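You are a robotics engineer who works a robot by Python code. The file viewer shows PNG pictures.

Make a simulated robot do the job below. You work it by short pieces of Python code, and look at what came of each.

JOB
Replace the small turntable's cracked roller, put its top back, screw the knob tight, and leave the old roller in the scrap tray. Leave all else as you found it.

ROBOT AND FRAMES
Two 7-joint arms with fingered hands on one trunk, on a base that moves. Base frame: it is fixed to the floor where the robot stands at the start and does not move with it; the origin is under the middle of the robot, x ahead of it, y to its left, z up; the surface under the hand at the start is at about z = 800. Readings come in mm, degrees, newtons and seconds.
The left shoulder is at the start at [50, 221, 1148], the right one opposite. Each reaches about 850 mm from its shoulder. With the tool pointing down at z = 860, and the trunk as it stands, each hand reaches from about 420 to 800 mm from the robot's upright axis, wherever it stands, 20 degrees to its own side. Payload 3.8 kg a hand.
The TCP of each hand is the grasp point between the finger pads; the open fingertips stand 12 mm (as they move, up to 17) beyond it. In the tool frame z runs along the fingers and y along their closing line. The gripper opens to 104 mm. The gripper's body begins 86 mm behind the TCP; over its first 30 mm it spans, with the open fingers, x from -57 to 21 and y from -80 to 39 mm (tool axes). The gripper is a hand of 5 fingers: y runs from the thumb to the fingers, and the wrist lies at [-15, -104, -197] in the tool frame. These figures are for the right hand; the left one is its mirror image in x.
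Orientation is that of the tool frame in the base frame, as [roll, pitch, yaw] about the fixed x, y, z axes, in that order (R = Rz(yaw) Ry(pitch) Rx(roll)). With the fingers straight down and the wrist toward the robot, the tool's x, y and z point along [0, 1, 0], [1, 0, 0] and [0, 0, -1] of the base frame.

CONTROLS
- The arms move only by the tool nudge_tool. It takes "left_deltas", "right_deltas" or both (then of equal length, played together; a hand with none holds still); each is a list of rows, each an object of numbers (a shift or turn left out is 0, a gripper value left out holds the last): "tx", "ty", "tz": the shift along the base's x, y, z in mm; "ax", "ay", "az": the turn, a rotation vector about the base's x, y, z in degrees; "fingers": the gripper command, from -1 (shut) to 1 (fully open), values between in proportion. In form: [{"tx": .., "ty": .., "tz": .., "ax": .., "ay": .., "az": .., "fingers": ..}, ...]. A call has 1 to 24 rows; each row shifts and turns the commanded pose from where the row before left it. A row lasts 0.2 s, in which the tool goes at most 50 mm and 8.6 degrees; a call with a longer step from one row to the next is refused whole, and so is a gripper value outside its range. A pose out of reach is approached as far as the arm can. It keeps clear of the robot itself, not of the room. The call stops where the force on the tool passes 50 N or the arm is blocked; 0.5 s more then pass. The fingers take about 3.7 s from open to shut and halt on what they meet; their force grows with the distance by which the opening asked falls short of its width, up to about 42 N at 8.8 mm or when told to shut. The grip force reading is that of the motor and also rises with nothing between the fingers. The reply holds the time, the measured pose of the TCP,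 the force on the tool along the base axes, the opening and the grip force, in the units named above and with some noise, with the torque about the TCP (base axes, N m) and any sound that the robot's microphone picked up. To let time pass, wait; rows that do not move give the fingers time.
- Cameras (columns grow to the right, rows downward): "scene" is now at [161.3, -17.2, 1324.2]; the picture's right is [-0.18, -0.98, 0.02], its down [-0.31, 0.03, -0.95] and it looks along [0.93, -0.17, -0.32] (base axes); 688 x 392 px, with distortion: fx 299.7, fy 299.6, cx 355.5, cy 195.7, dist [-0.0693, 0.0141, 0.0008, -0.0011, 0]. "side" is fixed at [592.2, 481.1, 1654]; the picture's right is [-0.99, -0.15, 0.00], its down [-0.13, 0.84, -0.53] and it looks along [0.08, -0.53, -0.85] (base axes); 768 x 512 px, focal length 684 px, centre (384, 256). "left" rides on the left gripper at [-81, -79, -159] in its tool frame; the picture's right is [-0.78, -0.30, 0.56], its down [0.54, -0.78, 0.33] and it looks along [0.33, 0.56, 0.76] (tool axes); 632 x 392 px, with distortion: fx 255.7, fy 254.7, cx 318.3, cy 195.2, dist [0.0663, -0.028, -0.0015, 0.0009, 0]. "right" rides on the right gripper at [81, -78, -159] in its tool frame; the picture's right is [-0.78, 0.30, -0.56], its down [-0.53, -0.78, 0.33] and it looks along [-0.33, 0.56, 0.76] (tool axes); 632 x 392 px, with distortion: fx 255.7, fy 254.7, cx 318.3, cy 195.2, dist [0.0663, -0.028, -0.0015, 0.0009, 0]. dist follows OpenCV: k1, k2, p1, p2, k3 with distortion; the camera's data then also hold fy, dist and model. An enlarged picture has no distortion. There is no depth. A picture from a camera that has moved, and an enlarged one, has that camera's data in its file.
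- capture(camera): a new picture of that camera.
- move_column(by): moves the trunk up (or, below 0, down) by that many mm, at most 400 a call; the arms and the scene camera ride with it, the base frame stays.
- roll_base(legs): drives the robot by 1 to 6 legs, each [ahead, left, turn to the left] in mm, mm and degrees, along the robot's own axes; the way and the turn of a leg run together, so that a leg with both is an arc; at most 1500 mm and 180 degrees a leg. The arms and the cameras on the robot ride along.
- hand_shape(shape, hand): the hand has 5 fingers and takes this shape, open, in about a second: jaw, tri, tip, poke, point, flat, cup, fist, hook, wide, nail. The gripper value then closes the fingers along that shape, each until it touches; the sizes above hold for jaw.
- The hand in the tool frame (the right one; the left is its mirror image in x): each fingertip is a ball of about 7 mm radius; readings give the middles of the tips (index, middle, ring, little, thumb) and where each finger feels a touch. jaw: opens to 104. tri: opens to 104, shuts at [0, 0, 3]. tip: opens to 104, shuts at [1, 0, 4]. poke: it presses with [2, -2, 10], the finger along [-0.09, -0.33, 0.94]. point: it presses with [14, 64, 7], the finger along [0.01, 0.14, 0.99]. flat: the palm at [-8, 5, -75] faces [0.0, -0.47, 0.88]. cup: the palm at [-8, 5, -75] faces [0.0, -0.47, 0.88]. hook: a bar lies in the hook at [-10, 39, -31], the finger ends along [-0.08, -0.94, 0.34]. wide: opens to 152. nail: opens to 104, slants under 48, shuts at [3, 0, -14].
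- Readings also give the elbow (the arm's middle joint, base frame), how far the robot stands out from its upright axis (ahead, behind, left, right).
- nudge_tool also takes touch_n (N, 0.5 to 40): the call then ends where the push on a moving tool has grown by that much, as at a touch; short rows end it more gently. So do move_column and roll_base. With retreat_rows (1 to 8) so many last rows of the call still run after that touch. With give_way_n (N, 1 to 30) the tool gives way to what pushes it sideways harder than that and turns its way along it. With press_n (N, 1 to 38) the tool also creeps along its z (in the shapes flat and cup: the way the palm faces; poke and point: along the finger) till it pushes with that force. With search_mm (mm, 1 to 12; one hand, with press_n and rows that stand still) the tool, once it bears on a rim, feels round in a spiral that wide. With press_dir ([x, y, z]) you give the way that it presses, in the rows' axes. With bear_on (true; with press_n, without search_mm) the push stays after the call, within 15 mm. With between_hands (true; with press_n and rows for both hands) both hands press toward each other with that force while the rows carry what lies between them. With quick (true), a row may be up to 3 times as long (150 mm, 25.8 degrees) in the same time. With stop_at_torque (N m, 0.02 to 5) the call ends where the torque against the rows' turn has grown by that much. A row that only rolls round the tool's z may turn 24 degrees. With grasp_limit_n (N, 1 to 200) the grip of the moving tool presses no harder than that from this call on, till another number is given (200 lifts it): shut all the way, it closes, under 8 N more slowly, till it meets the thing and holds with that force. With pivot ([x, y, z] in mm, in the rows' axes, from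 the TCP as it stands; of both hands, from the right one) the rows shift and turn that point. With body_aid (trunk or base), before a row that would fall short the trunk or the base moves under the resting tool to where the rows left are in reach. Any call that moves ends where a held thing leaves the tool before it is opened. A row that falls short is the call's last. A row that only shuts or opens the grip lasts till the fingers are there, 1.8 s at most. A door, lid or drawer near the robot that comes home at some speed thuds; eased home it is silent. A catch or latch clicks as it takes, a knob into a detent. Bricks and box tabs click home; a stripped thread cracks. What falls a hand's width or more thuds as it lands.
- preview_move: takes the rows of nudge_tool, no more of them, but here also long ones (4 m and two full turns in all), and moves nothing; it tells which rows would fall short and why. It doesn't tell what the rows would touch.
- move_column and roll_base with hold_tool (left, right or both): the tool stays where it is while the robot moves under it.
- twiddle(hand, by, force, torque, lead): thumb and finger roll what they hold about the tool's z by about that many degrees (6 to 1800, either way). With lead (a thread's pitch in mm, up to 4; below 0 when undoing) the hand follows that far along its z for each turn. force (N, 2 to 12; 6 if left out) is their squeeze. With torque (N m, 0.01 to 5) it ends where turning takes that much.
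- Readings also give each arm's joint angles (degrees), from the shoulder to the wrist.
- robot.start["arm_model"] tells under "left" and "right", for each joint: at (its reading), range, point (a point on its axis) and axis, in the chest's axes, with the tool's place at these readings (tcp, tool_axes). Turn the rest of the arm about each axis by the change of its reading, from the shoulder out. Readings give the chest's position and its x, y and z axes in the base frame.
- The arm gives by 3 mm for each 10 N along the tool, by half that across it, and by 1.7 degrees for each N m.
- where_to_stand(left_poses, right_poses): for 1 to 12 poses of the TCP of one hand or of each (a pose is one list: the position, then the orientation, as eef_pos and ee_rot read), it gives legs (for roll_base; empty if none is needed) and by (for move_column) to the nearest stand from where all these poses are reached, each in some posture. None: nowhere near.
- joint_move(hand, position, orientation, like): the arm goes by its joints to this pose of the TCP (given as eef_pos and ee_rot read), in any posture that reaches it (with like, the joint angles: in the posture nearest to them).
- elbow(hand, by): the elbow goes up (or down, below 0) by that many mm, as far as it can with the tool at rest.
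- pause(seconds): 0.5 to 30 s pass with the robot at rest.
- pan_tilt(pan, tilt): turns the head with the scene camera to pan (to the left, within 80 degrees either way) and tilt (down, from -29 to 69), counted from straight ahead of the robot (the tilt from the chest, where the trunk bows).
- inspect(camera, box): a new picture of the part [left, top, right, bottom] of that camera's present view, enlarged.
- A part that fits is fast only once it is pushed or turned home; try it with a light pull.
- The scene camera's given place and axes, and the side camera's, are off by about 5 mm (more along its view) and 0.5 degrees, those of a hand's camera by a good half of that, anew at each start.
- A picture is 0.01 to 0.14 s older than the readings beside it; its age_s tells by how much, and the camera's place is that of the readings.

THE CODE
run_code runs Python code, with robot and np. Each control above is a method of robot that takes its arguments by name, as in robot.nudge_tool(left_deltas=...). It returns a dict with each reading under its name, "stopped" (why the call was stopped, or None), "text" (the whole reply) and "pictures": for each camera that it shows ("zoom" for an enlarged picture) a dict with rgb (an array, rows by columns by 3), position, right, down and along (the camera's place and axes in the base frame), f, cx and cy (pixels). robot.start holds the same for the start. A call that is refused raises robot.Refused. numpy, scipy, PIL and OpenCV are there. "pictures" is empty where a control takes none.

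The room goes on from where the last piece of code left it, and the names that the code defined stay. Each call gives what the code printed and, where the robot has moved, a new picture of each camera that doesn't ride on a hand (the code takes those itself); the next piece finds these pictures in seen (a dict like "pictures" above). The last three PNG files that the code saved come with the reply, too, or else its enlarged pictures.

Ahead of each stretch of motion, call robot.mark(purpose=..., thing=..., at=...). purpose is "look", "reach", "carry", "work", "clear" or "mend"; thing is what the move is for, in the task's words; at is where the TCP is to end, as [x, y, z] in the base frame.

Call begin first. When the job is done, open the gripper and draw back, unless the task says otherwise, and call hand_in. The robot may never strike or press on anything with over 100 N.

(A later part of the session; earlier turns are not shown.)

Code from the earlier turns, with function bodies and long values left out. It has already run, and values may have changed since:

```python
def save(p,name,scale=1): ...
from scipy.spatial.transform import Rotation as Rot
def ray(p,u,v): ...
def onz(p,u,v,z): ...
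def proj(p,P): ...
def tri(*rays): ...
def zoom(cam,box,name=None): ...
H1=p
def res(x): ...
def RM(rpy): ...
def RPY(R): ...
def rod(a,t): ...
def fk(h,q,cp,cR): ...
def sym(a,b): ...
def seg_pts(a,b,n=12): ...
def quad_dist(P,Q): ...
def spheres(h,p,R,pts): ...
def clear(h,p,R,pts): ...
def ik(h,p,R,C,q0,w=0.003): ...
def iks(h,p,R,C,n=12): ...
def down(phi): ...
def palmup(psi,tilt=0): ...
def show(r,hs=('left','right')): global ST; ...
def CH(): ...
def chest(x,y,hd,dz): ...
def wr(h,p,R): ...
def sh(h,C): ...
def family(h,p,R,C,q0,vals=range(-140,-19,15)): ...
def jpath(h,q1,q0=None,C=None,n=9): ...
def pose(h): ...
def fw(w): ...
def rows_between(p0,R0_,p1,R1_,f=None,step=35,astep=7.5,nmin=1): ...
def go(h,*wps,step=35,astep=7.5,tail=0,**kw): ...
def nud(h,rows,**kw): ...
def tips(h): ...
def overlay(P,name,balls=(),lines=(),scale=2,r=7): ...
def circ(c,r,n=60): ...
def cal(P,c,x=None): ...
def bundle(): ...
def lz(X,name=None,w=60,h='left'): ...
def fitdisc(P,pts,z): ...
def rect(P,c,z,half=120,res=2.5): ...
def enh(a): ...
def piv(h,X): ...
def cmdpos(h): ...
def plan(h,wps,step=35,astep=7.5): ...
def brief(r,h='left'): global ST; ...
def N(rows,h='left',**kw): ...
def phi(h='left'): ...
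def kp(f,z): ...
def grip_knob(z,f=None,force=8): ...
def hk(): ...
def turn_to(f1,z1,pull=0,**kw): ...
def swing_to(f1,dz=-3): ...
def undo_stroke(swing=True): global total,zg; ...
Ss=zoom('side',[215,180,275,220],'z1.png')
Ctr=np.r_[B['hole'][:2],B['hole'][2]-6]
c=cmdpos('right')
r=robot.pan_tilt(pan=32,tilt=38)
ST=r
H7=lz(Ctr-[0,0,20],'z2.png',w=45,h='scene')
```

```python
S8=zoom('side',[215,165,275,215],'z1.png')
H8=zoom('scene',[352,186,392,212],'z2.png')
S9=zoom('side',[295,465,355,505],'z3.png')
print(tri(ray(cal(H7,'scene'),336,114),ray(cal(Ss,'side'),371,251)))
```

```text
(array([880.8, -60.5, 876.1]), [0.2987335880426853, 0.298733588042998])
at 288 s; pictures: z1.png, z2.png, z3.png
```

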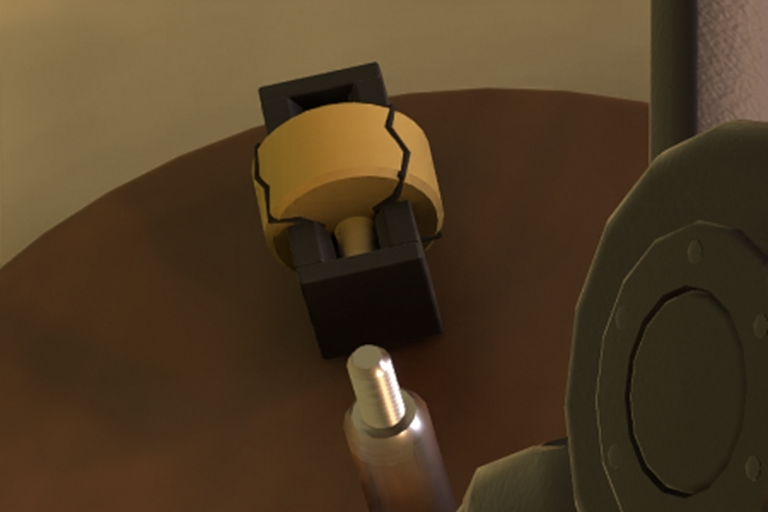

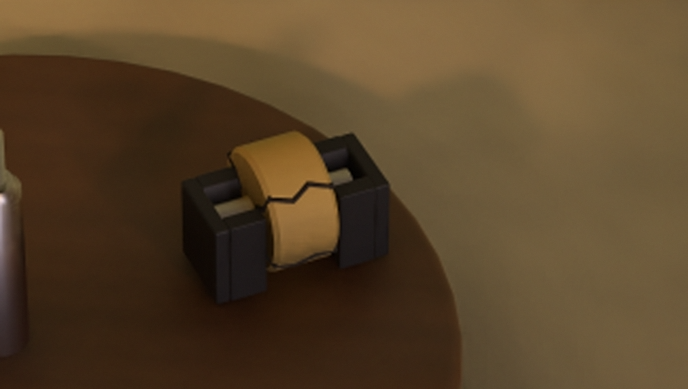

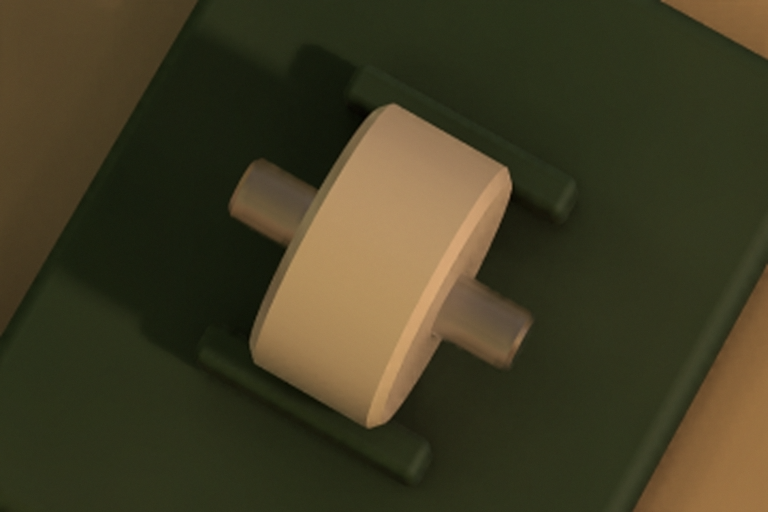

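```python
cS8=cal(S8,'side'); cH8=cal(H8,'scene'); F={}
for nm,a,b in [('A',(259,89),(353,133)),('B',(378,62),(389,184)),('C',(298,269),(183,181)),('D',(419,241),(217,232)),('E',(442,331),(219,303))]:
    F[nm],e=tri(ray(cS8,*a),ray(cH8,*b)); print(nm,F[nm],np.round(e,1))
FC=np.mean([F[k] for k in 'ABCD'],0); ax=(F['A']+F['B']-F['C']-F['D'])/2
SP,e=tri(ray(cal(H7,'scene'),336,114),ray(cS8,368,356))
print(FC,np.linalg.norm(ax),np.degrees(np.arctan2(ax[1],ax[0])),'stud',SP,np.hypot(*(FC-SP)[:2]),np.degrees(np.arctan2(*(FC-SP)[1::-1])))
cS9=cal(S9,'side')
for z in (815,820):
    a=onz(cS9,243,184,z);b=onz(cS9,521,341,z); print((a+b)/2,np.linalg.norm(a-b),np.degrees(np.arctan2(*(a-b)[1::-1])),'dia',np.linalg.norm(onz(cS9,450,135,z)-onz(cS9,311,396,z)),'w',np.linalg.norm(onz(cS9,388,103,z)-onz(cS9,511,172,z)),'axle',np.linalg.norm(onz(cS9,490,288,z)-onz(cS9,462,343,z)))
print('slot',np.linalg.norm(onz(cS8,338,258,FC[2])-onz(cS8,380,249,FC[2])),np.linalg.norm(onz(cS8,289,97,FC[2])-onz(cS8,353,82,FC[2])),'old dia',np.linalg.norm(onz(cS8,257,215,836)-onz(cS8,438,180,836)))
```

```text
A [ 923.5 -130.2  840. ] [0.2 0.2]
B [ 907.3 -137.5  840.4] [0.1 0.1]
C [907.6 -96.9 841.4] [0.8 0.8]
D [ 891.4 -104.1  842. ] [0.7 0.7]
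E [ 891.8 -103.8  821.9] [0.1 0.1]
[ 907.4 -117.2  841. ] 36.990371146627474 -64.59166009163172 stud [881.6 -60.5 875.5] 62.28996610519265 -65.52909643057322
[697.5 293.2 815. ] 30.08825524801374 -19.376591427572578 dia 26.43369775847864 w 13.390110790857891 axle 5.500481018812938
[696.8 294.3 820. ] 29.90810447516378 -19.37659142757251 dia 26.27542832606337 w 13.309938684245754 axle 5.467547374159332
slot 6.1336804471037425 9.535557896330381 old dia 26.63532445641424
at 288 s; pictures: none, as the robot has not moved
```

```python
def dtilt(f,t): return down(f)@Rot.from_rotvec([-t,0,0],degrees=True).as_matrix()
print(dtilt(0,10)[:,2])
def simpath(h,wps,q=None,C=None,verbose=True):
    q=np.array(ST[h+'_joint angles']) if q is None else q; C=C or CH(); p,R,_=fk(h,q,*C)
    for w in wps:
        p1,R1=np.array(w[0],float),w[1]; rv=Rot.from_matrix(R1@R.T).as_rotvec()
        n=max(2,int(np.linalg.norm(p1-p)/20),int(np.linalg.norm(rv)/0.1)); worst=np.ones(3)*1e9; we=0
        for s in np.linspace(0,1,n+1)[1:]:
            q,e=ik(h,p+(p1-p)*s,Rot.from_rotvec(rv*s).as_matrix()@R,C,q,w=0.05); a=fk(h,q,*C); worst=np.minimum(worst,clear(h,*a)); we=max(we,e)
        if verbose: print(p1,'q',q,'elb',a[2][3],'min',np.round(worst),'end',np.round(clear(h,*a)),'err',round(we,1))
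        p,R=p1,R1
    return q
RC=np.array([907.4,-117.2,836.])
q=simpath('left',[([900,-115,900],dtilt(25,8)),(RC+[0,0,4],dtilt(25,8)),([900,-115,910],dtilt(25,8)),([760,180,960],dtilt(40,0)),([660,360,940],dtilt(45,-20)),([580,405,900],dtilt(45,-28)),([580,405,835],dtilt(45,-28)),([590,400,890],dtilt(45,-28)),([697,293,880],dtilt(70.6,-8)),([697,293,821],dtilt(70.6,-8)),([697,293,900],dtilt(70.6,-8)),([800,100,930],dtilt(45,0)),([900,-115,900],dtilt(25,8)),(RC+[0,0,4],dtilt(25,8))])
cH1=cal(H1,'scene')
for uv in [(302,252),(315,232.5),(332,235)]: print(onz(cH1,*uv,825))
print(onz(cH1,304,261,800))
```

```text
[ 0.2 -0.  -1. ]
[ 900. -115.  900.] q [  86.9   34.9 -113.2   58.1   50.1  -63.2   99.4] elb [ 564.8   58.8 1214.4] min [ 94. 117. 163.] end [ 94. 341. 167.] err 0.0
[ 907.4 -117.2  840. ] q [  78.7   27.  -113.2   43.    50.5  -55.7   98.8] elb [ 554.9   22.9 1174.6] min [ 52. 341. 125.] end [ 52. 342. 125.] err 0.0
[ 900. -115.  910.] q [  88.    35.6 -112.9   59.5   50.3  -64.2   98.9] elb [ 565.3   62.3 1219.4] min [ 70. 341. 140.] end [ 99. 342. 173.] err 0.0
[760. 180. 960.] q [ 100.9   96.4 -113.2  108.    46.1  -73.9   92.1] elb [ 413.8  313.8 1239.6] min [101. 122. 146.] end [101. 122. 151.] err 0.0
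[660. 360. 940.] q [ 101.9  119.3 -108.8   93.6   70.9  -68.9   53.7] elb [ 304.3  346.8 1223.6] min [ 88. 117. 154.] end [ 93. 135. 256.] err 0.0
[580. 405. 900.] q [ 101.8  127.7 -113.1   89.3   78.4  -67.1   39.8] elb [ 261.   347.2 1215.6] min [ 87. 141. 261.] end [ 90. 165. 271.] err 0.0
[580. 405. 835.] q [ 106.8  124.  -126.2   82.9   78.3  -57.8   40. ] elb [ 280.9  345.1 1200. ] min [ 63. 132. 234.] end [ 63. 132. 234.] err 0.0
[590. 400. 890.] q [ 103.4  125.7 -115.5   87.8   78.   -66.1   40.8] elb [ 271.9  347.  1211.8] min [ 71. 142. 246.] end [ 82. 152. 261.] err 0.0
[697. 293. 880.] q [ 105.3  104.6 -126.5   98.6   52.4  -72.7  107.2] elb [ 375.1  330.2 1223.7] min [ 43. 105. 151.] end [ 52. 105. 151.] err 0.0
[697. 293. 821.] q [ 101.6   96.2 -135.9   91.8   54.1  -61.3  115.2] elb [ 410.1  315.1 1229.2] min [ 33.  75. 121.] end [ 33.  75. 121.] err 0.0
[697. 293. 900.] q [ 105.   106.3 -122.5  100.4   52.7  -75.8  105.1] elb [ 367.6  332.9 1224. ] min [ 41.  88. 135.] end [ 62. 115. 161.] err 0.0
[800. 100. 930.] q [ 103.8   74.9 -123.5   96.    52.   -74.4  107.6] elb [ 496.7  247.1 1255.1] min [ 67. 101. 120.] end [117. 146. 141.] err 0.0
[ 900. -115.  900.] q [  90.    33.6 -119.7   58.2   54.2  -61.2  101.2] elb [ 565.9   53.  1224.9] min [105. 160. 142.] end [105. 341. 167.] err 0.0
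[ 907.4 -117.2  840. ] q [  80.9   26.1 -119.4   43.    55.   -54.2  100.2] elb [ 556.1   18.3 1181.7] min [ 59. 341. 125.] end [ 59. 342. 125.] err 0.0
[538.8 463.9 825. ]
[613.5 480.2 825. ]
[623.7 433.7 825. ]
[535.4 460.4 800. ]
at 288 s; pictures: none, as the robot has not moved
```

```python
robot.mark(purpose='reach',thing='cracked roller',at=[907,-117,841])
r=robot.hand_shape(shape='tip',hand='left'); ST=r
Rr1=dtilt(25,6)
r=go('left',([880,-30,925],dtilt(24,4),fw(42),18),([902,-119,888],Rr1,None,13))
print(r['left_fingertips'])
L8=lz(RC,'z1.png',w=50)
H9=lz(RC+[0,0,20],'z2.png',w=40,h='scene')
S10=lz(RC+[0,0,20],'z3.png',w=50,h='side')
```

```text
t 294.4 stopped: None
left pos [902.5, -120.5, 887.0] rot [174.1, -0.1, 115.0] F [-0.1, 0.4, -0.4] T [0.02, 0.02, 0.01] w 40.8 gf 0.1
   q [85.4, 32.2, -113.2, 52.7, 53.6, -60.9, 96.5] elbow [564.7, 45.2, 1207.0] clear [ 86. 345. 165.]
   right_touch : [[4.6, 10.3, 2.6], [-11.4, 9.1, 4.9], [-28.4, 7.7, 0.5], None, [-0.9, -2.9, 0.6]]
   left joints allow a turn about the tool's z of : [50.0, -20.0]
   stops so far : 3
[[-0.1, 28.4, 3.5], [8.8, -3.9, -46.5], [24.9, -6.7, -56.3], [36.0, -8.1, -61.7], [0.0, -29.6, 3.2]]
at 294 s; pictures: scene, side, z1.png, z2.png, z3.png
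```

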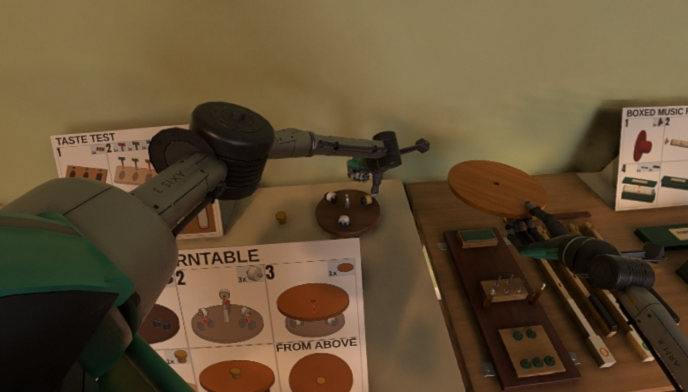

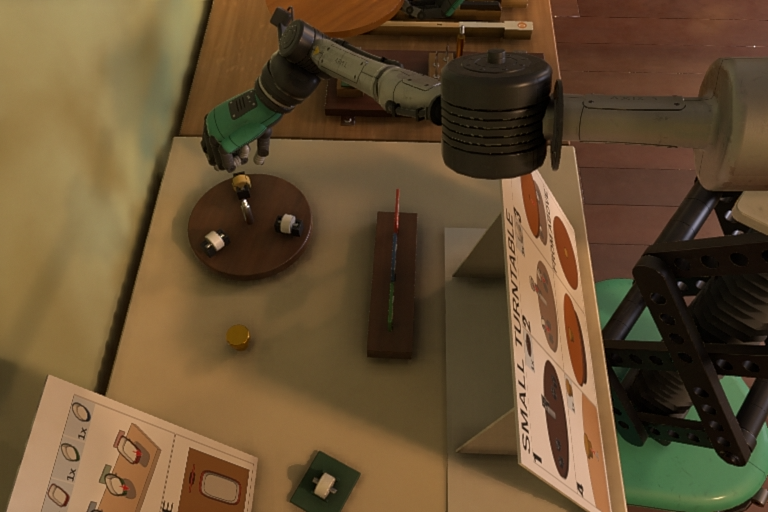

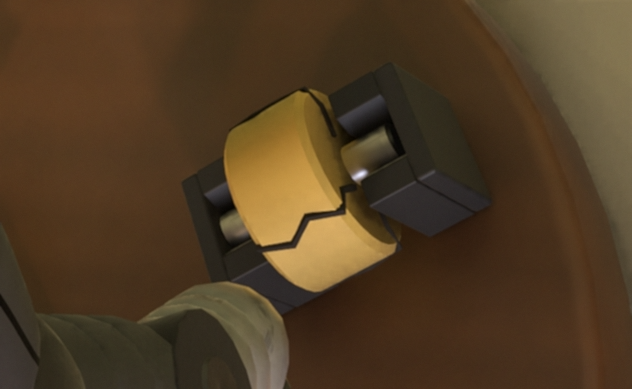

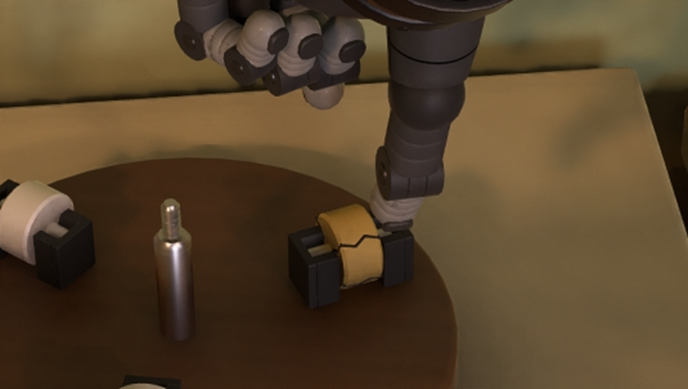

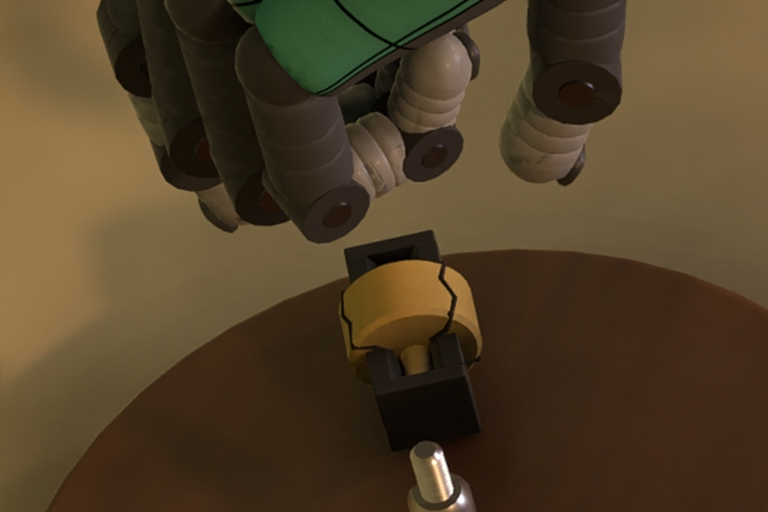

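```python
cL8=cal(L8,'left'); p,R=pose('left')
for nm,uv in [('A',(391,62)),('B',(418,179)),('C',(181,182))]: print(nm,onz(cL8,*uv,841),F[nm])
for nm,a,b in [('lPIP',(337,214),(188,41)),('lDIP',(434,155),(238,65))]:
    X,e=tri(ray(cal(S10,'side'),*a),ray(cal(H9,'scene'),*b)); print(nm,(X-p)@R,np.round(e,1))
print('stud in tool at grasp',(SP-(RC+[0,0,5]))@Rr1)
def fork_lines(c,a):
    u=np.array([np.cos(np.radians(a)),np.sin(np.radians(a)),0]);v=np.cross([0,0,1],u)
    return [np.array([c+18.5*s*u+9*t*v for s,t in((1,1),(1,-1),(-1,-1),(-1,1),(1,1))])]
def roller_lines(c,u):
    u=np.array(u,float);u/=np.linalg.norm(u);v=np.cross([0,0,1],u);v/=np.linalg.norm(v);w=np.cross(u,v);t=np.linspace(0,2*np.pi,40)
    return [c+s*u+r*(np.outer(np.cos(t),v)+np.outer(np.sin(t),w)) for s,r in((6,13),(-6,13),(15,2.9),(-15,2.9))]
def az(a): return np.array([np.cos(np.radians(a)),np.sin(np.radians(a)),0])
overlay(cL8,'z1.png',tips('left')[[0,4]],fork_lines(FC,-65)+roller_lines(RC,az(-65)))
```

```text
A [ 925.  -130.4  841. ] [ 923.5 -130.2  840. ]
B [ 908.1 -135.   841. ] [ 907.3 -137.5  840.4]
C [909.3 -96.2 841. ] [907.6 -96.9 841.4]
lPIP [ 53.1  14.7 -44.2] [0.1 0.1]
lDIP [ 44.5  -3.8 -46.6] [0.5 0.5]
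stud in tool at grasp [ 62.3   4.2 -34.3]
at 294 s; pictures: z1.png
```

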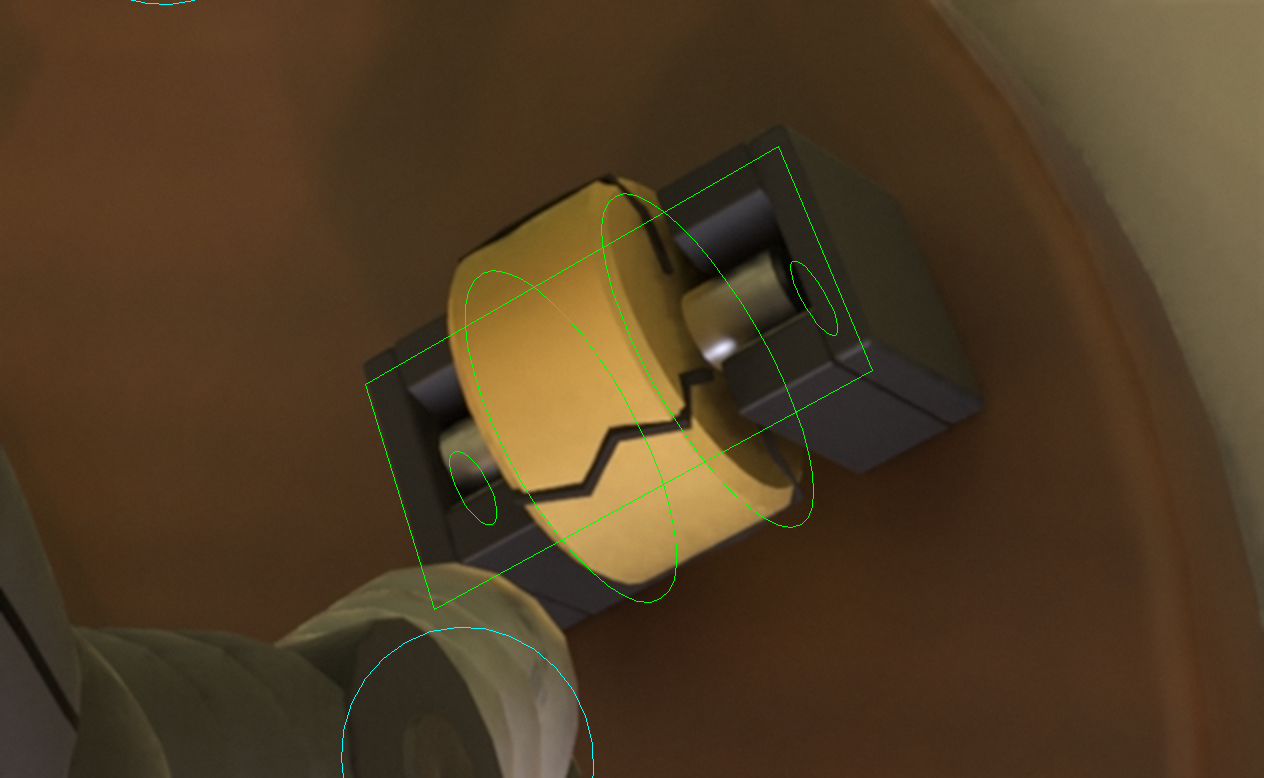

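```python
RC=np.array([908.2,-116.7,836.])
r=go('left',(RC+[-0.5,-0.2,25],Rr1,fw(38),9),(RC+[-0.4,-0.2,4.8],Rr1,None,5),touch_n=3)
p,R=pose('left'); print((RC-p)@R)
L9=lz(RC,'z1.png',w=50)
H9=lz(RC+[0,0,20],'z2.png',w=40,h='scene')
```

```text
t 297.0 stopped: None
left pos [908.0, -116.2, 841.4] rot [173.7, -0.1, 114.9] F [-1.1, 0.5, 0.2] T [0.01, 0.0, -0.01] w 36.9 gf 0.1
   q [78.7, 27.2, -112.2, 42.2, 52.5, -55.4, 96.2] elbow [555.5, 22.1, 1174.9] clear [ 53. 341. 130.]
   right_touch : [[4.8, 9.6, 2.9], [-11.1, 9.2, 4.2], [-28.2, 6.6, 1.0], None, [-0.8, -2.9, 1.0]]
   left joints allow a turn about the tool's z of : [50.0, -10.0]
   stops so far : 3
[-0.5 -0.6  5.4]
at 297 s; pictures: scene, side, z1.png, z2.png
```

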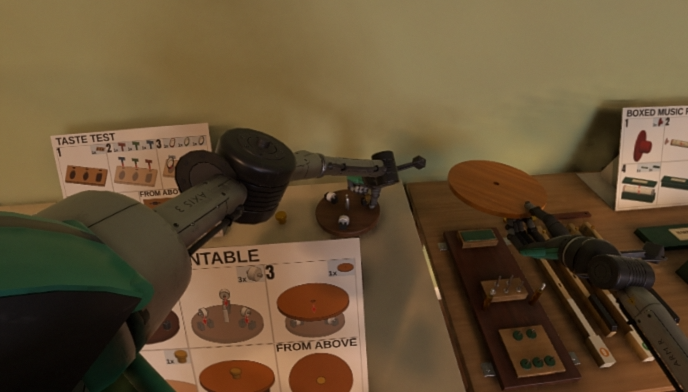

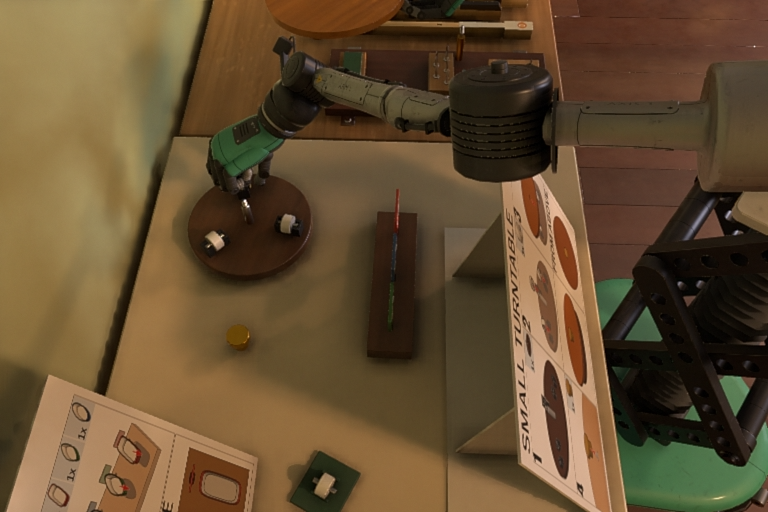

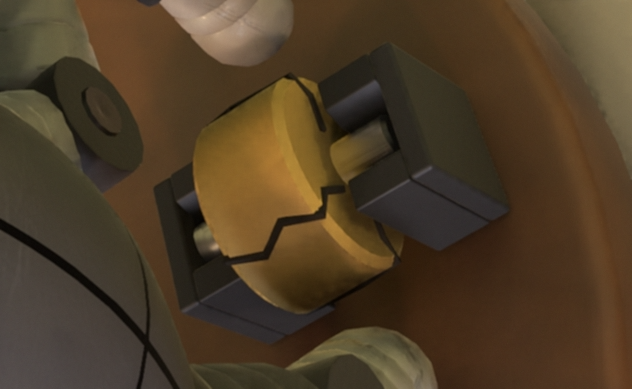

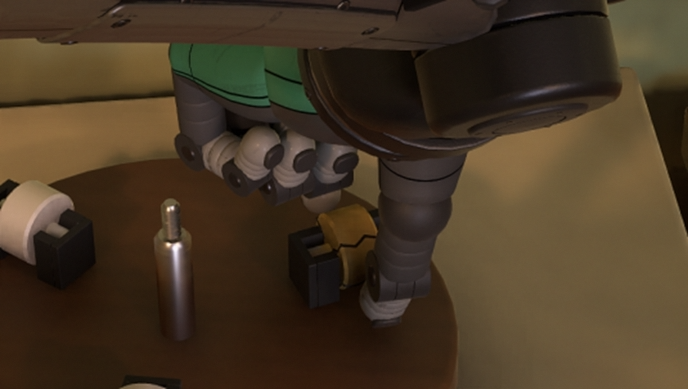

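```python
r=nud('left',[{'tz':-1,'fingers':-1},{'fingers':-1}],grasp_limit_n=6); print(r['left_fingertips'])
POLD=pose('left'); COLD=cmdpos('left'); print(COLD)
BOX=[275,205,395,280]
LG_old=zoom('left',BOX,'z1.png')
if r['left_grip_width']>18 and r['left_gripper_force']>3:
    robot.mark(purpose='carry',thing='cracked roller',at=[580,410,835])
    r=nud('left',[{'tz':3}]*4+[{'tz':8}]*2,touch_n=4)
    LG_old2=zoom('left',BOX,'z2.png')
    H9=lz(RC+[0,0,20],'z3.png',w=40,h='scene')
```

```text
t 297.9 stopped: None
left pos [907.1, -118.3, 839.6] rot [173.7, 0.0, 114.9] F [0.6, 0.5, 0.6] T [0.0, 0.01, 0.01] w 17.3 gf 6.8
   q [78.5, 26.9, -112.1, 41.6, 52.6, -55.2, 96.0] elbow [554.2, 21.7, 1174.9] clear [ 52. 342. 130.]
   left_touch : [[-0.1, 11.4, 3.9], None, None, None, [1.1, -14.3, 3.8]]
   right_touch : [[5.1, 9.9, 3.3], [-11.1, 9.6, 4.1], [-27.9, 6.8, 1.1], None, [-0.4, -2.9, 1.1]]
   left joints allow a turn about the tool's z of : [50.0, -10.0]
   stops so far : 3
[[-0.1, 16.9, 5.4], [8.8, -3.9, -46.5], [24.9, -6.7, -56.3], [36.0, -8.1, -61.7], [-0.4, -18.8, 3.1]]
[ 907.6 -116.6  840.3]
at 298 s; pictures: scene, side, z1.png
```

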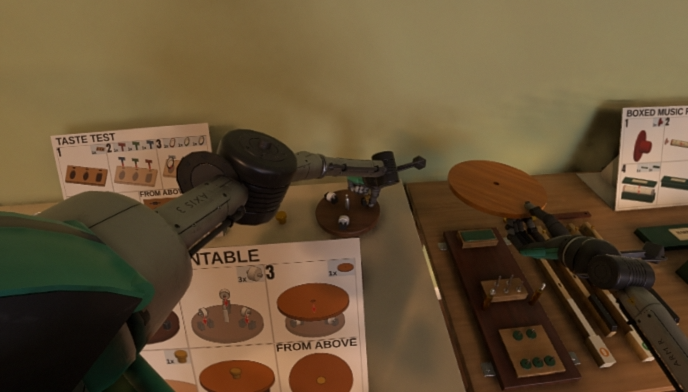

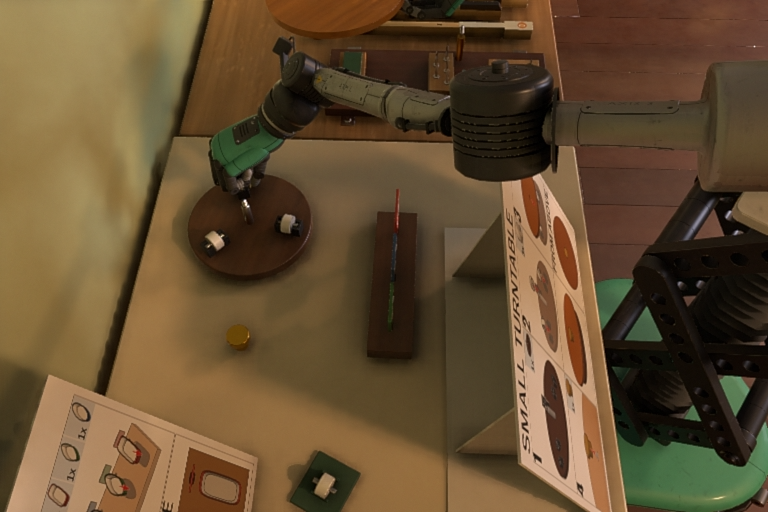

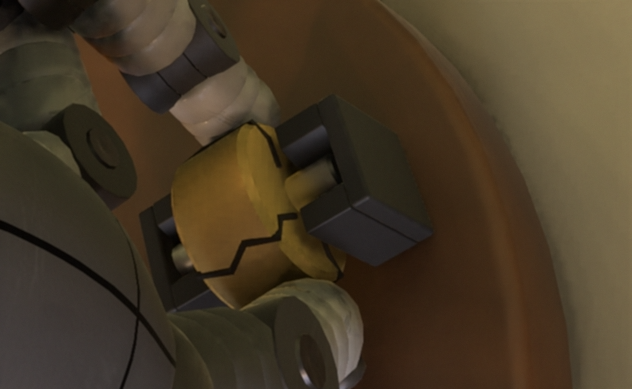

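```python
robot.mark(purpose='carry',thing='cracked roller',at=[580,410,835])
r=nud('left',[{'tz':3}]*4+[{'tz':5}]*3,touch_n=4); print(r['left_fingertips'])
LG_old2=zoom('left',BOX,'z2.png')
H9=lz(RC+[0,0,20],'z3.png',w=40,h='scene')
```

```text
t 299.9 stopped: None
left pos [907.4, -116.5, 865.9] rot [173.7, 0.0, 114.9] F [-0.3, 0.1, 0.8] T [-0.01, 0.0, 0.01] w 19.2 gf 6.3
   q [81.8, 30.4, -111.3, 47.9, 51.9, -58.6, 96.0] elbow [560.0, 38.1, 1191.4] clear [ 70. 341. 150.]
   left_touch : [[0.7, 10.7, 3.8], None, None, None, [0.5, -14.3, 3.4]]
   right_touch : [[5.3, 10.3, 2.7], [-11.9, 8.8, 5.3], [-27.9, 7.3, 0.7], None, [-1.3, -4.3, 1.1]]
   left joints allow a turn about the tool's z of : [50.0, -20.0]
   stops so far : 3
[[0.1, 14.7, 4.5], [7.8, -2.9, -59.1], [25.1, -3.5, -65.8], [37.8, -4.8, -70.4], [-0.4, -18.8, 3.1]]
at 300 s; pictures: scene, side, z2.png, z3.png
```

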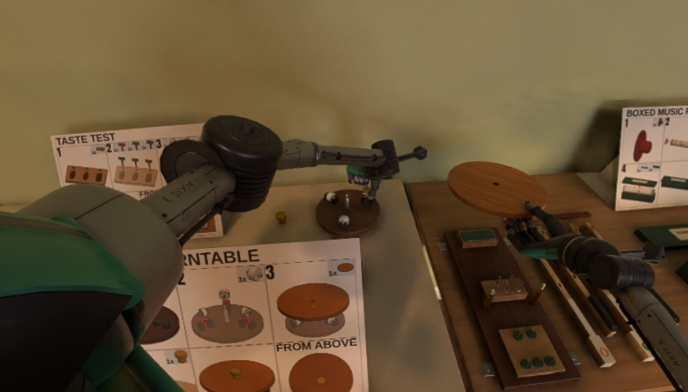

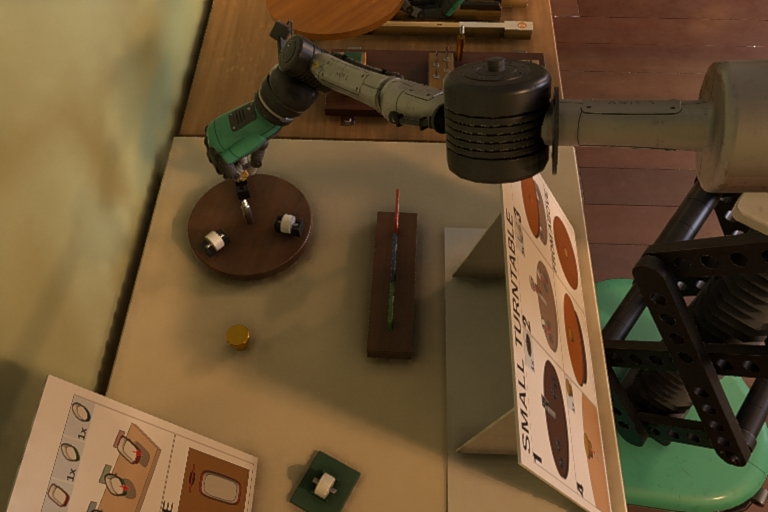

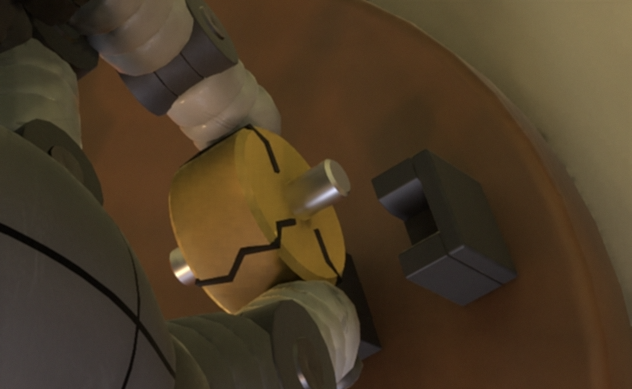

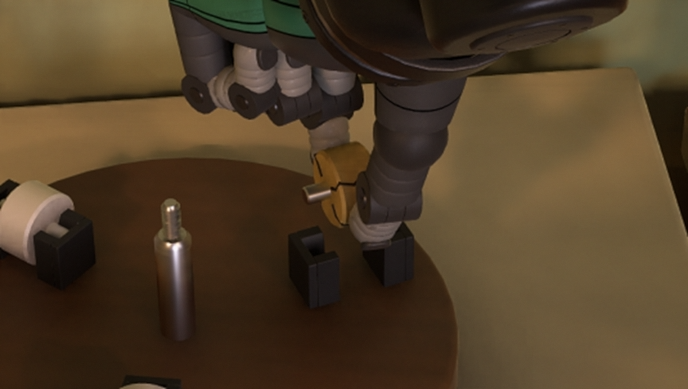

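```python
wps=[([903,-112,910],Rr1,None,22),([880,-50,935],dtilt(28,4),None,30),([760,180,960],dtilt(40,0)),([650,370,940],dtilt(45,-20),None,30)]
print(robot.preview_move(left_deltas=plan('left',wps))['text'])
r=go('left',*wps)
L10=robot.capture(camera='left')['pictures']['left']; save(L10,'z1.png',2)
```

```text
every row is in reach
left fingertips at the last pose, as now bent (base frame): [[659.0, 380.0, 931.0], [657.0, 390.0, 996.0], [645.0, 402.0, 1003.0], [637.0, 411.0, 1007.0], [636.0, 357.0, 944.0]]
t 304.6 stopped: None
left pos [650.7, 368.7, 938.5] rot [-159.7, -0.1, 134.8] F [-0.5, 0.3, -0.4] T [0.01, -0.02, 0.03] w 19.2 gf 6.5
   q [103.6, 121.1, -109.4, 93.6, 70.4, -69.5, 51.6] elbow [295.7, 346.6, 1217.5] clear [ 93. 140. 264.]
   left_touch : [[0.0, 10.7, 4.1], None, None, None, [0.8, -13.9, 1.8]]
   right_touch : [[5.3, 9.7, 2.8], [-11.8, 8.9, 4.5], [-28.7, 6.8, 0.1], None, [-1.0, -4.1, 0.7]]
   left joints allow a turn about the tool's z of : [100.0, -110.0]
   stops so far : 3
at 305 s; pictures: scene, side, z1.png
```

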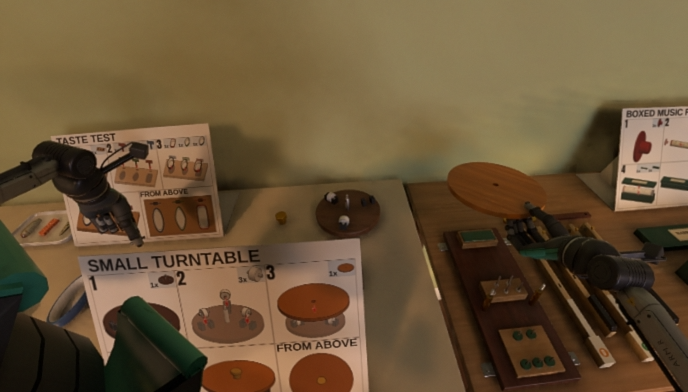

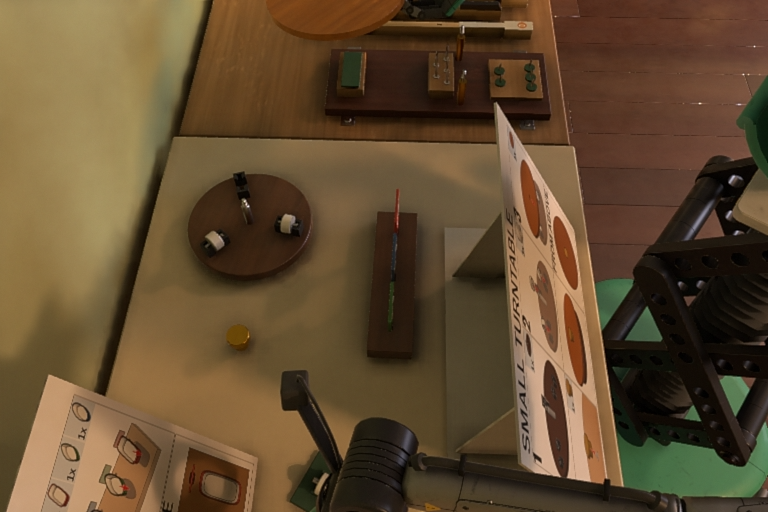

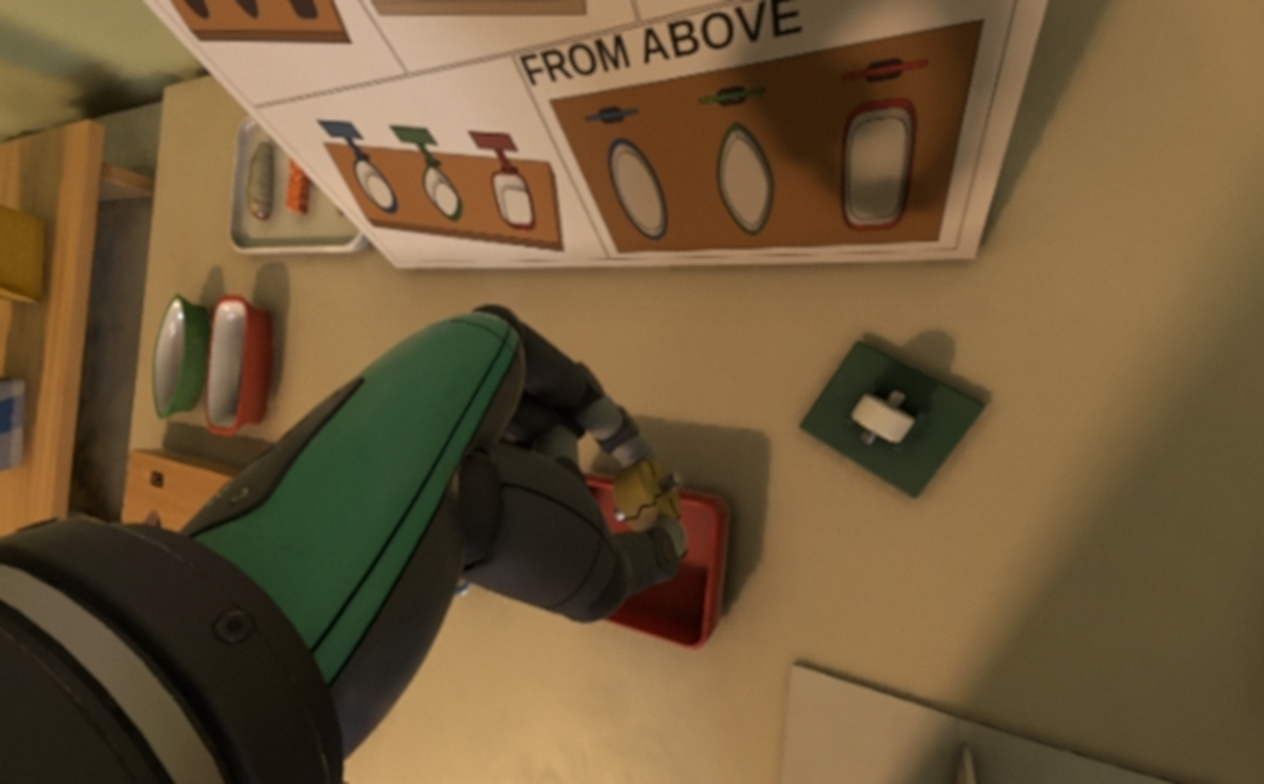

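```python
cL10=cal(L10,'left')
for z in (825,830,835):
    print(z,[onz(cL10,u/2,v/2,z)[:2] for u,v in [(731,494),(706,651),(585,474),(608,621)]],[onz(cH1,*uv,z)[:2] for uv in [(302,252),(315,232.5),(332,235)]])
print('foot',onz(cL10,397,331,802),'taste',onz(cL10,488,130,802),onz(cL10,198,134,802))
SPR=np.array([697.3,293.5,816])
L11=lz(SPR,'z1.png',w=45)
S11=zoom('side',[215,165,275,215],'z2.png')
H11=zoom('scene',[352,186,392,212],'z3.png')
```

```text
825 [array([636.3, 362.7]), array([544. , 357.1]), array([619.9, 459.1]), array([535. , 420.8])] [array([538.8, 463.9]), array([613.5, 480.2]), array([623.7, 433.7])]
830 [array([637.4, 361.6]), array([546.7, 356.2]), array([621.3, 456.4]), array([537.8, 418.8])] [array([534.7, 459.6]), array([608.6, 475.7]), array([618.7, 429.7])]
835 [array([638.5, 360.6]), array([549.3, 355.2]), array([622.6, 453.7]), array([540.6, 416.7])] [array([530.7, 455.3]), array([603.8, 471.2]), array([613.8, 425.7])]
foot [548.3 311.3 802. ] taste [788.1 272.7 802. ] [734.6 694.9 802. ]
at 305 s; pictures: z1.png, z2.png, z3.png
```

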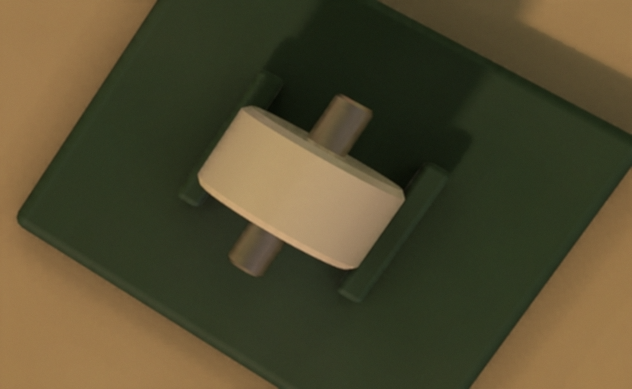

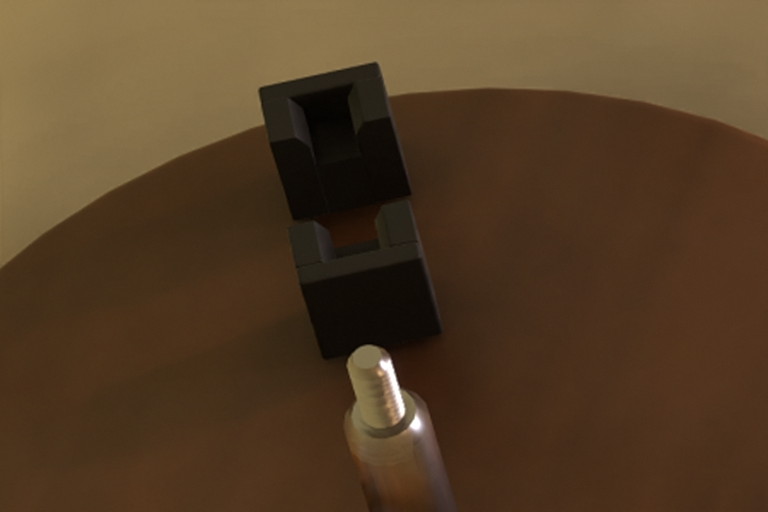

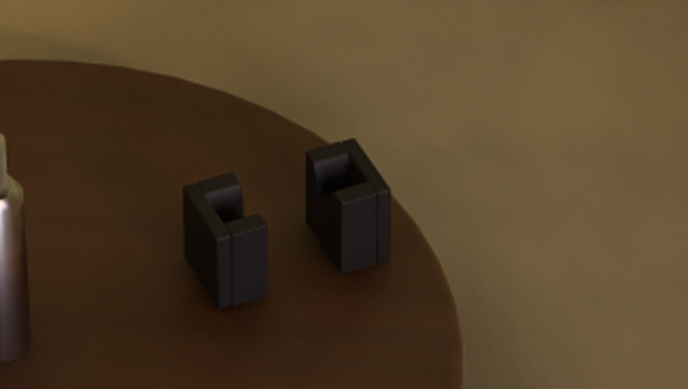

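```python
Rt=dtilt(45,-16)
simpath('left',[([582,415,885],Rt),([578,415,822],Rt)])
r=go('left',([590,410,895],Rt,None,22),([578,415,850],Rt,None,14))
if r['stopped'] is None and clear('left',*fk('left',r['left_joint angles'],*CH()))[0]>35:
    r=nud('left',[{'tz':-4}]*5+[{'tz':-2}]*6,touch_n=2)
L12=lz(pose('left')[0],'z1.png',w=130)
```

```text
[582. 415. 885.] q [ 102.   133.5 -116.3   97.7   64.2  -56.8   48.7] elb [ 231.3  344.6 1210.9] min [ 52. 145. 246.] end [ 52. 167. 246.] err 0.0
[578. 415. 822.] q [ 107.   130.7 -128.3   91.5   60.6  -48.6   51.2] elb [ 247.   343.2 1192.6] min [ 42. 138. 212.] end [ 44. 138. 212.] err 0.0
t 306.7 stopped: None
left pos [577.5, 416.0, 849.3] rot [-163.8, 0.0, 135.0] F [-0.2, -0.3, 0.3] T [0.01, -0.01, -0.01] w 19.2 gf 6.0
   q [102.3, 131.9, -121.7, 94.9, 63.5, -51.3, 50.2] elbow [238.8, 343.2, 1206.5] clear [ 44. 152. 229.]
   left_touch : [[0.0, 10.6, 4.2], None, None, None, [0.7, -14.3, 2.7]]
   right_touch : [[4.7, 10.1, 2.3], [-13.2, 8.5, 4.9], [-28.2, 7.1, 0.0], None, [-0.6, -4.3, 1.1]]
   left joints allow a turn about the tool's z of : [100.0, -130.0]
   stops so far : 3
t 309.4 stopped: stopped in row 11 (left hand): the force on the tool changed by as much as was asked; the commanded pose now lies on the row's line, as far along as the tool got
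left pos [578.2, 415.8, 820.7] rot [-164.0, 0.0, 134.9] F [0.2, -0.9, -0.1] T [-0.01, -0.02, -0.02] w 19.2 gf 5.8
   q [106.0, 130.4, -128.0, 91.5, 61.2, -48.0, 51.4] elbow [248.2, 341.1, 1193.9] clear [ 46. 137. 213.]
   left_touch : [[-0.4, 10.5, 4.0], None, None, None, [1.1, -13.8, 3.1]]
   right_touch : [[5.1, 10.0, 2.5], [-12.8, 9.3, 4.7], [-28.4, 6.5, 0.4], None, [-1.2, -4.0, 0.5]]
   left joints allow a turn about the tool's z of : [90.0, -120.0]
   stops so far : 3
   stopped in row 11 (left hand) : the force on the tool changed by as much as was asked; the commanded pose now lies on the row's line, as far along as the tool got
at 309 s; pictures: scene, side, z1.png
```

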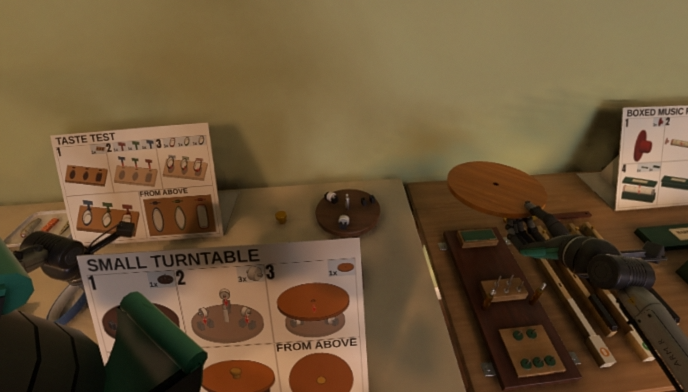

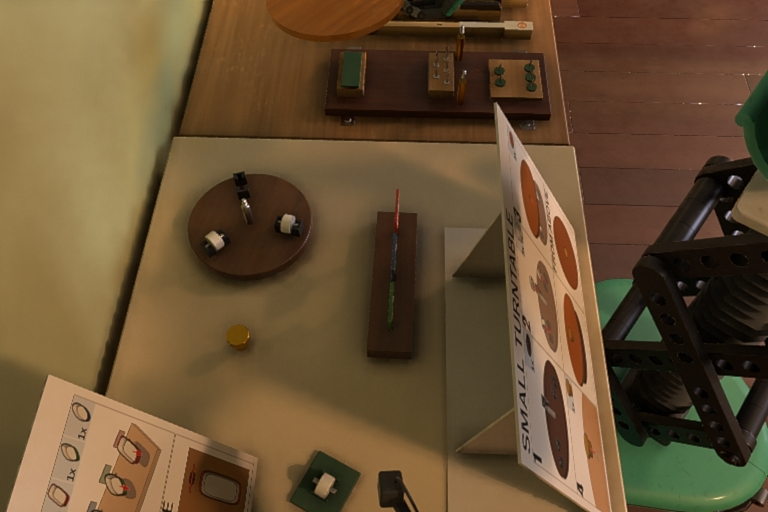

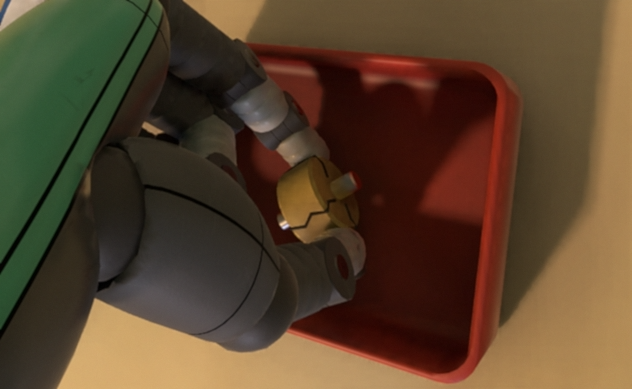

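```python
cL11=cal(L11,'left')
a,ea=tri(ray(cL11,354,105),ray(cS9,245,185)); b,eb=tri(ray(cL11,248,263),ray(cS9,521,341)); print(a,b,ea,eb)
SPR=(a+b)/2; print(SPR,np.degrees(np.arctan2(*(a-b)[1::-1])))
r=nud('left',[{'tz':1,'fingers':fw(36)},{'tz':1},{'fingers':fw(36)}])
robot.mark(purpose='reach',thing='spare roller',at=(SPR+[0,0,5]).tolist())
Rs=dtilt(70.6,-7)
r=go('left',([580,415,880],Rt,None,18),([640,360,890],dtilt(58,-12),None,28),(SPR+[2,5,55],Rs,None,22))
L13=robot.capture(camera='left')['pictures']['left']; save(L13,'z1.png',2)
L14=lz(SPR,'z2.png',w=50)
S14=zoom('side',[280,430,400,510],'z3.png')
```

```text
[710.5 291.8 828.4] [683.8 300.2 820.4] [1.0313472071015197, 1.0313472071013432] [1.3823842079316486, 1.382384207931906]
[697.1 296.  824.4] -17.463825394606328
t 310.6 stopped: None
left pos [578.9, 414.1, 824.3] rot [-164.0, 0.0, 134.9] F [-0.5, -0.1, 1.2] T [0.01, -0.04, -0.01] w 33.9 gf 0.1
   q [105.8, 130.4, -127.7, 91.7, 61.4, -48.2, 51.4] elbow [248.2, 341.1, 1193.9] clear [ 45. 138. 213.]
   left_touch : [[-3.1, 26.1, 11.4], None, None, None, None]
   right_touch : [[4.8, 9.9, 2.8], [-12.3, 10.4, 4.4], [-27.6, 7.9, -0.5], None, [-1.0, -3.7, 1.0]]
   left joints allow a turn about the tool's z of : [90.0, -120.0]
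   stops so far : 3
t 313.9 stopped: None
left pos [700.4, 301.2, 880.5] rot [-173.4, -0.1, 161.0] F [0.5, 0.2, -0.1] T [-0.01, -0.02, -0.03] w 37.0 gf 0.0
   q [105.1, 104.3, -126.3, 97.6, 51.6, -72.7, 107.3] elbow [376.0, 333.5, 1222.7] clear [ 53. 101. 158.]
   right_touch : [[5.1, 10.5, 3.7], [-12.7, 8.7, 5.3], [-28.2, 7.8, 0.2], None, [-1.4, -3.7, 1.4]]
   left joints allow a turn about the tool's z of : [60.0, -110.0]
   stops so far : 3
at 314 s; pictures: scene, side, z1.png, z2.png, z3.png
```

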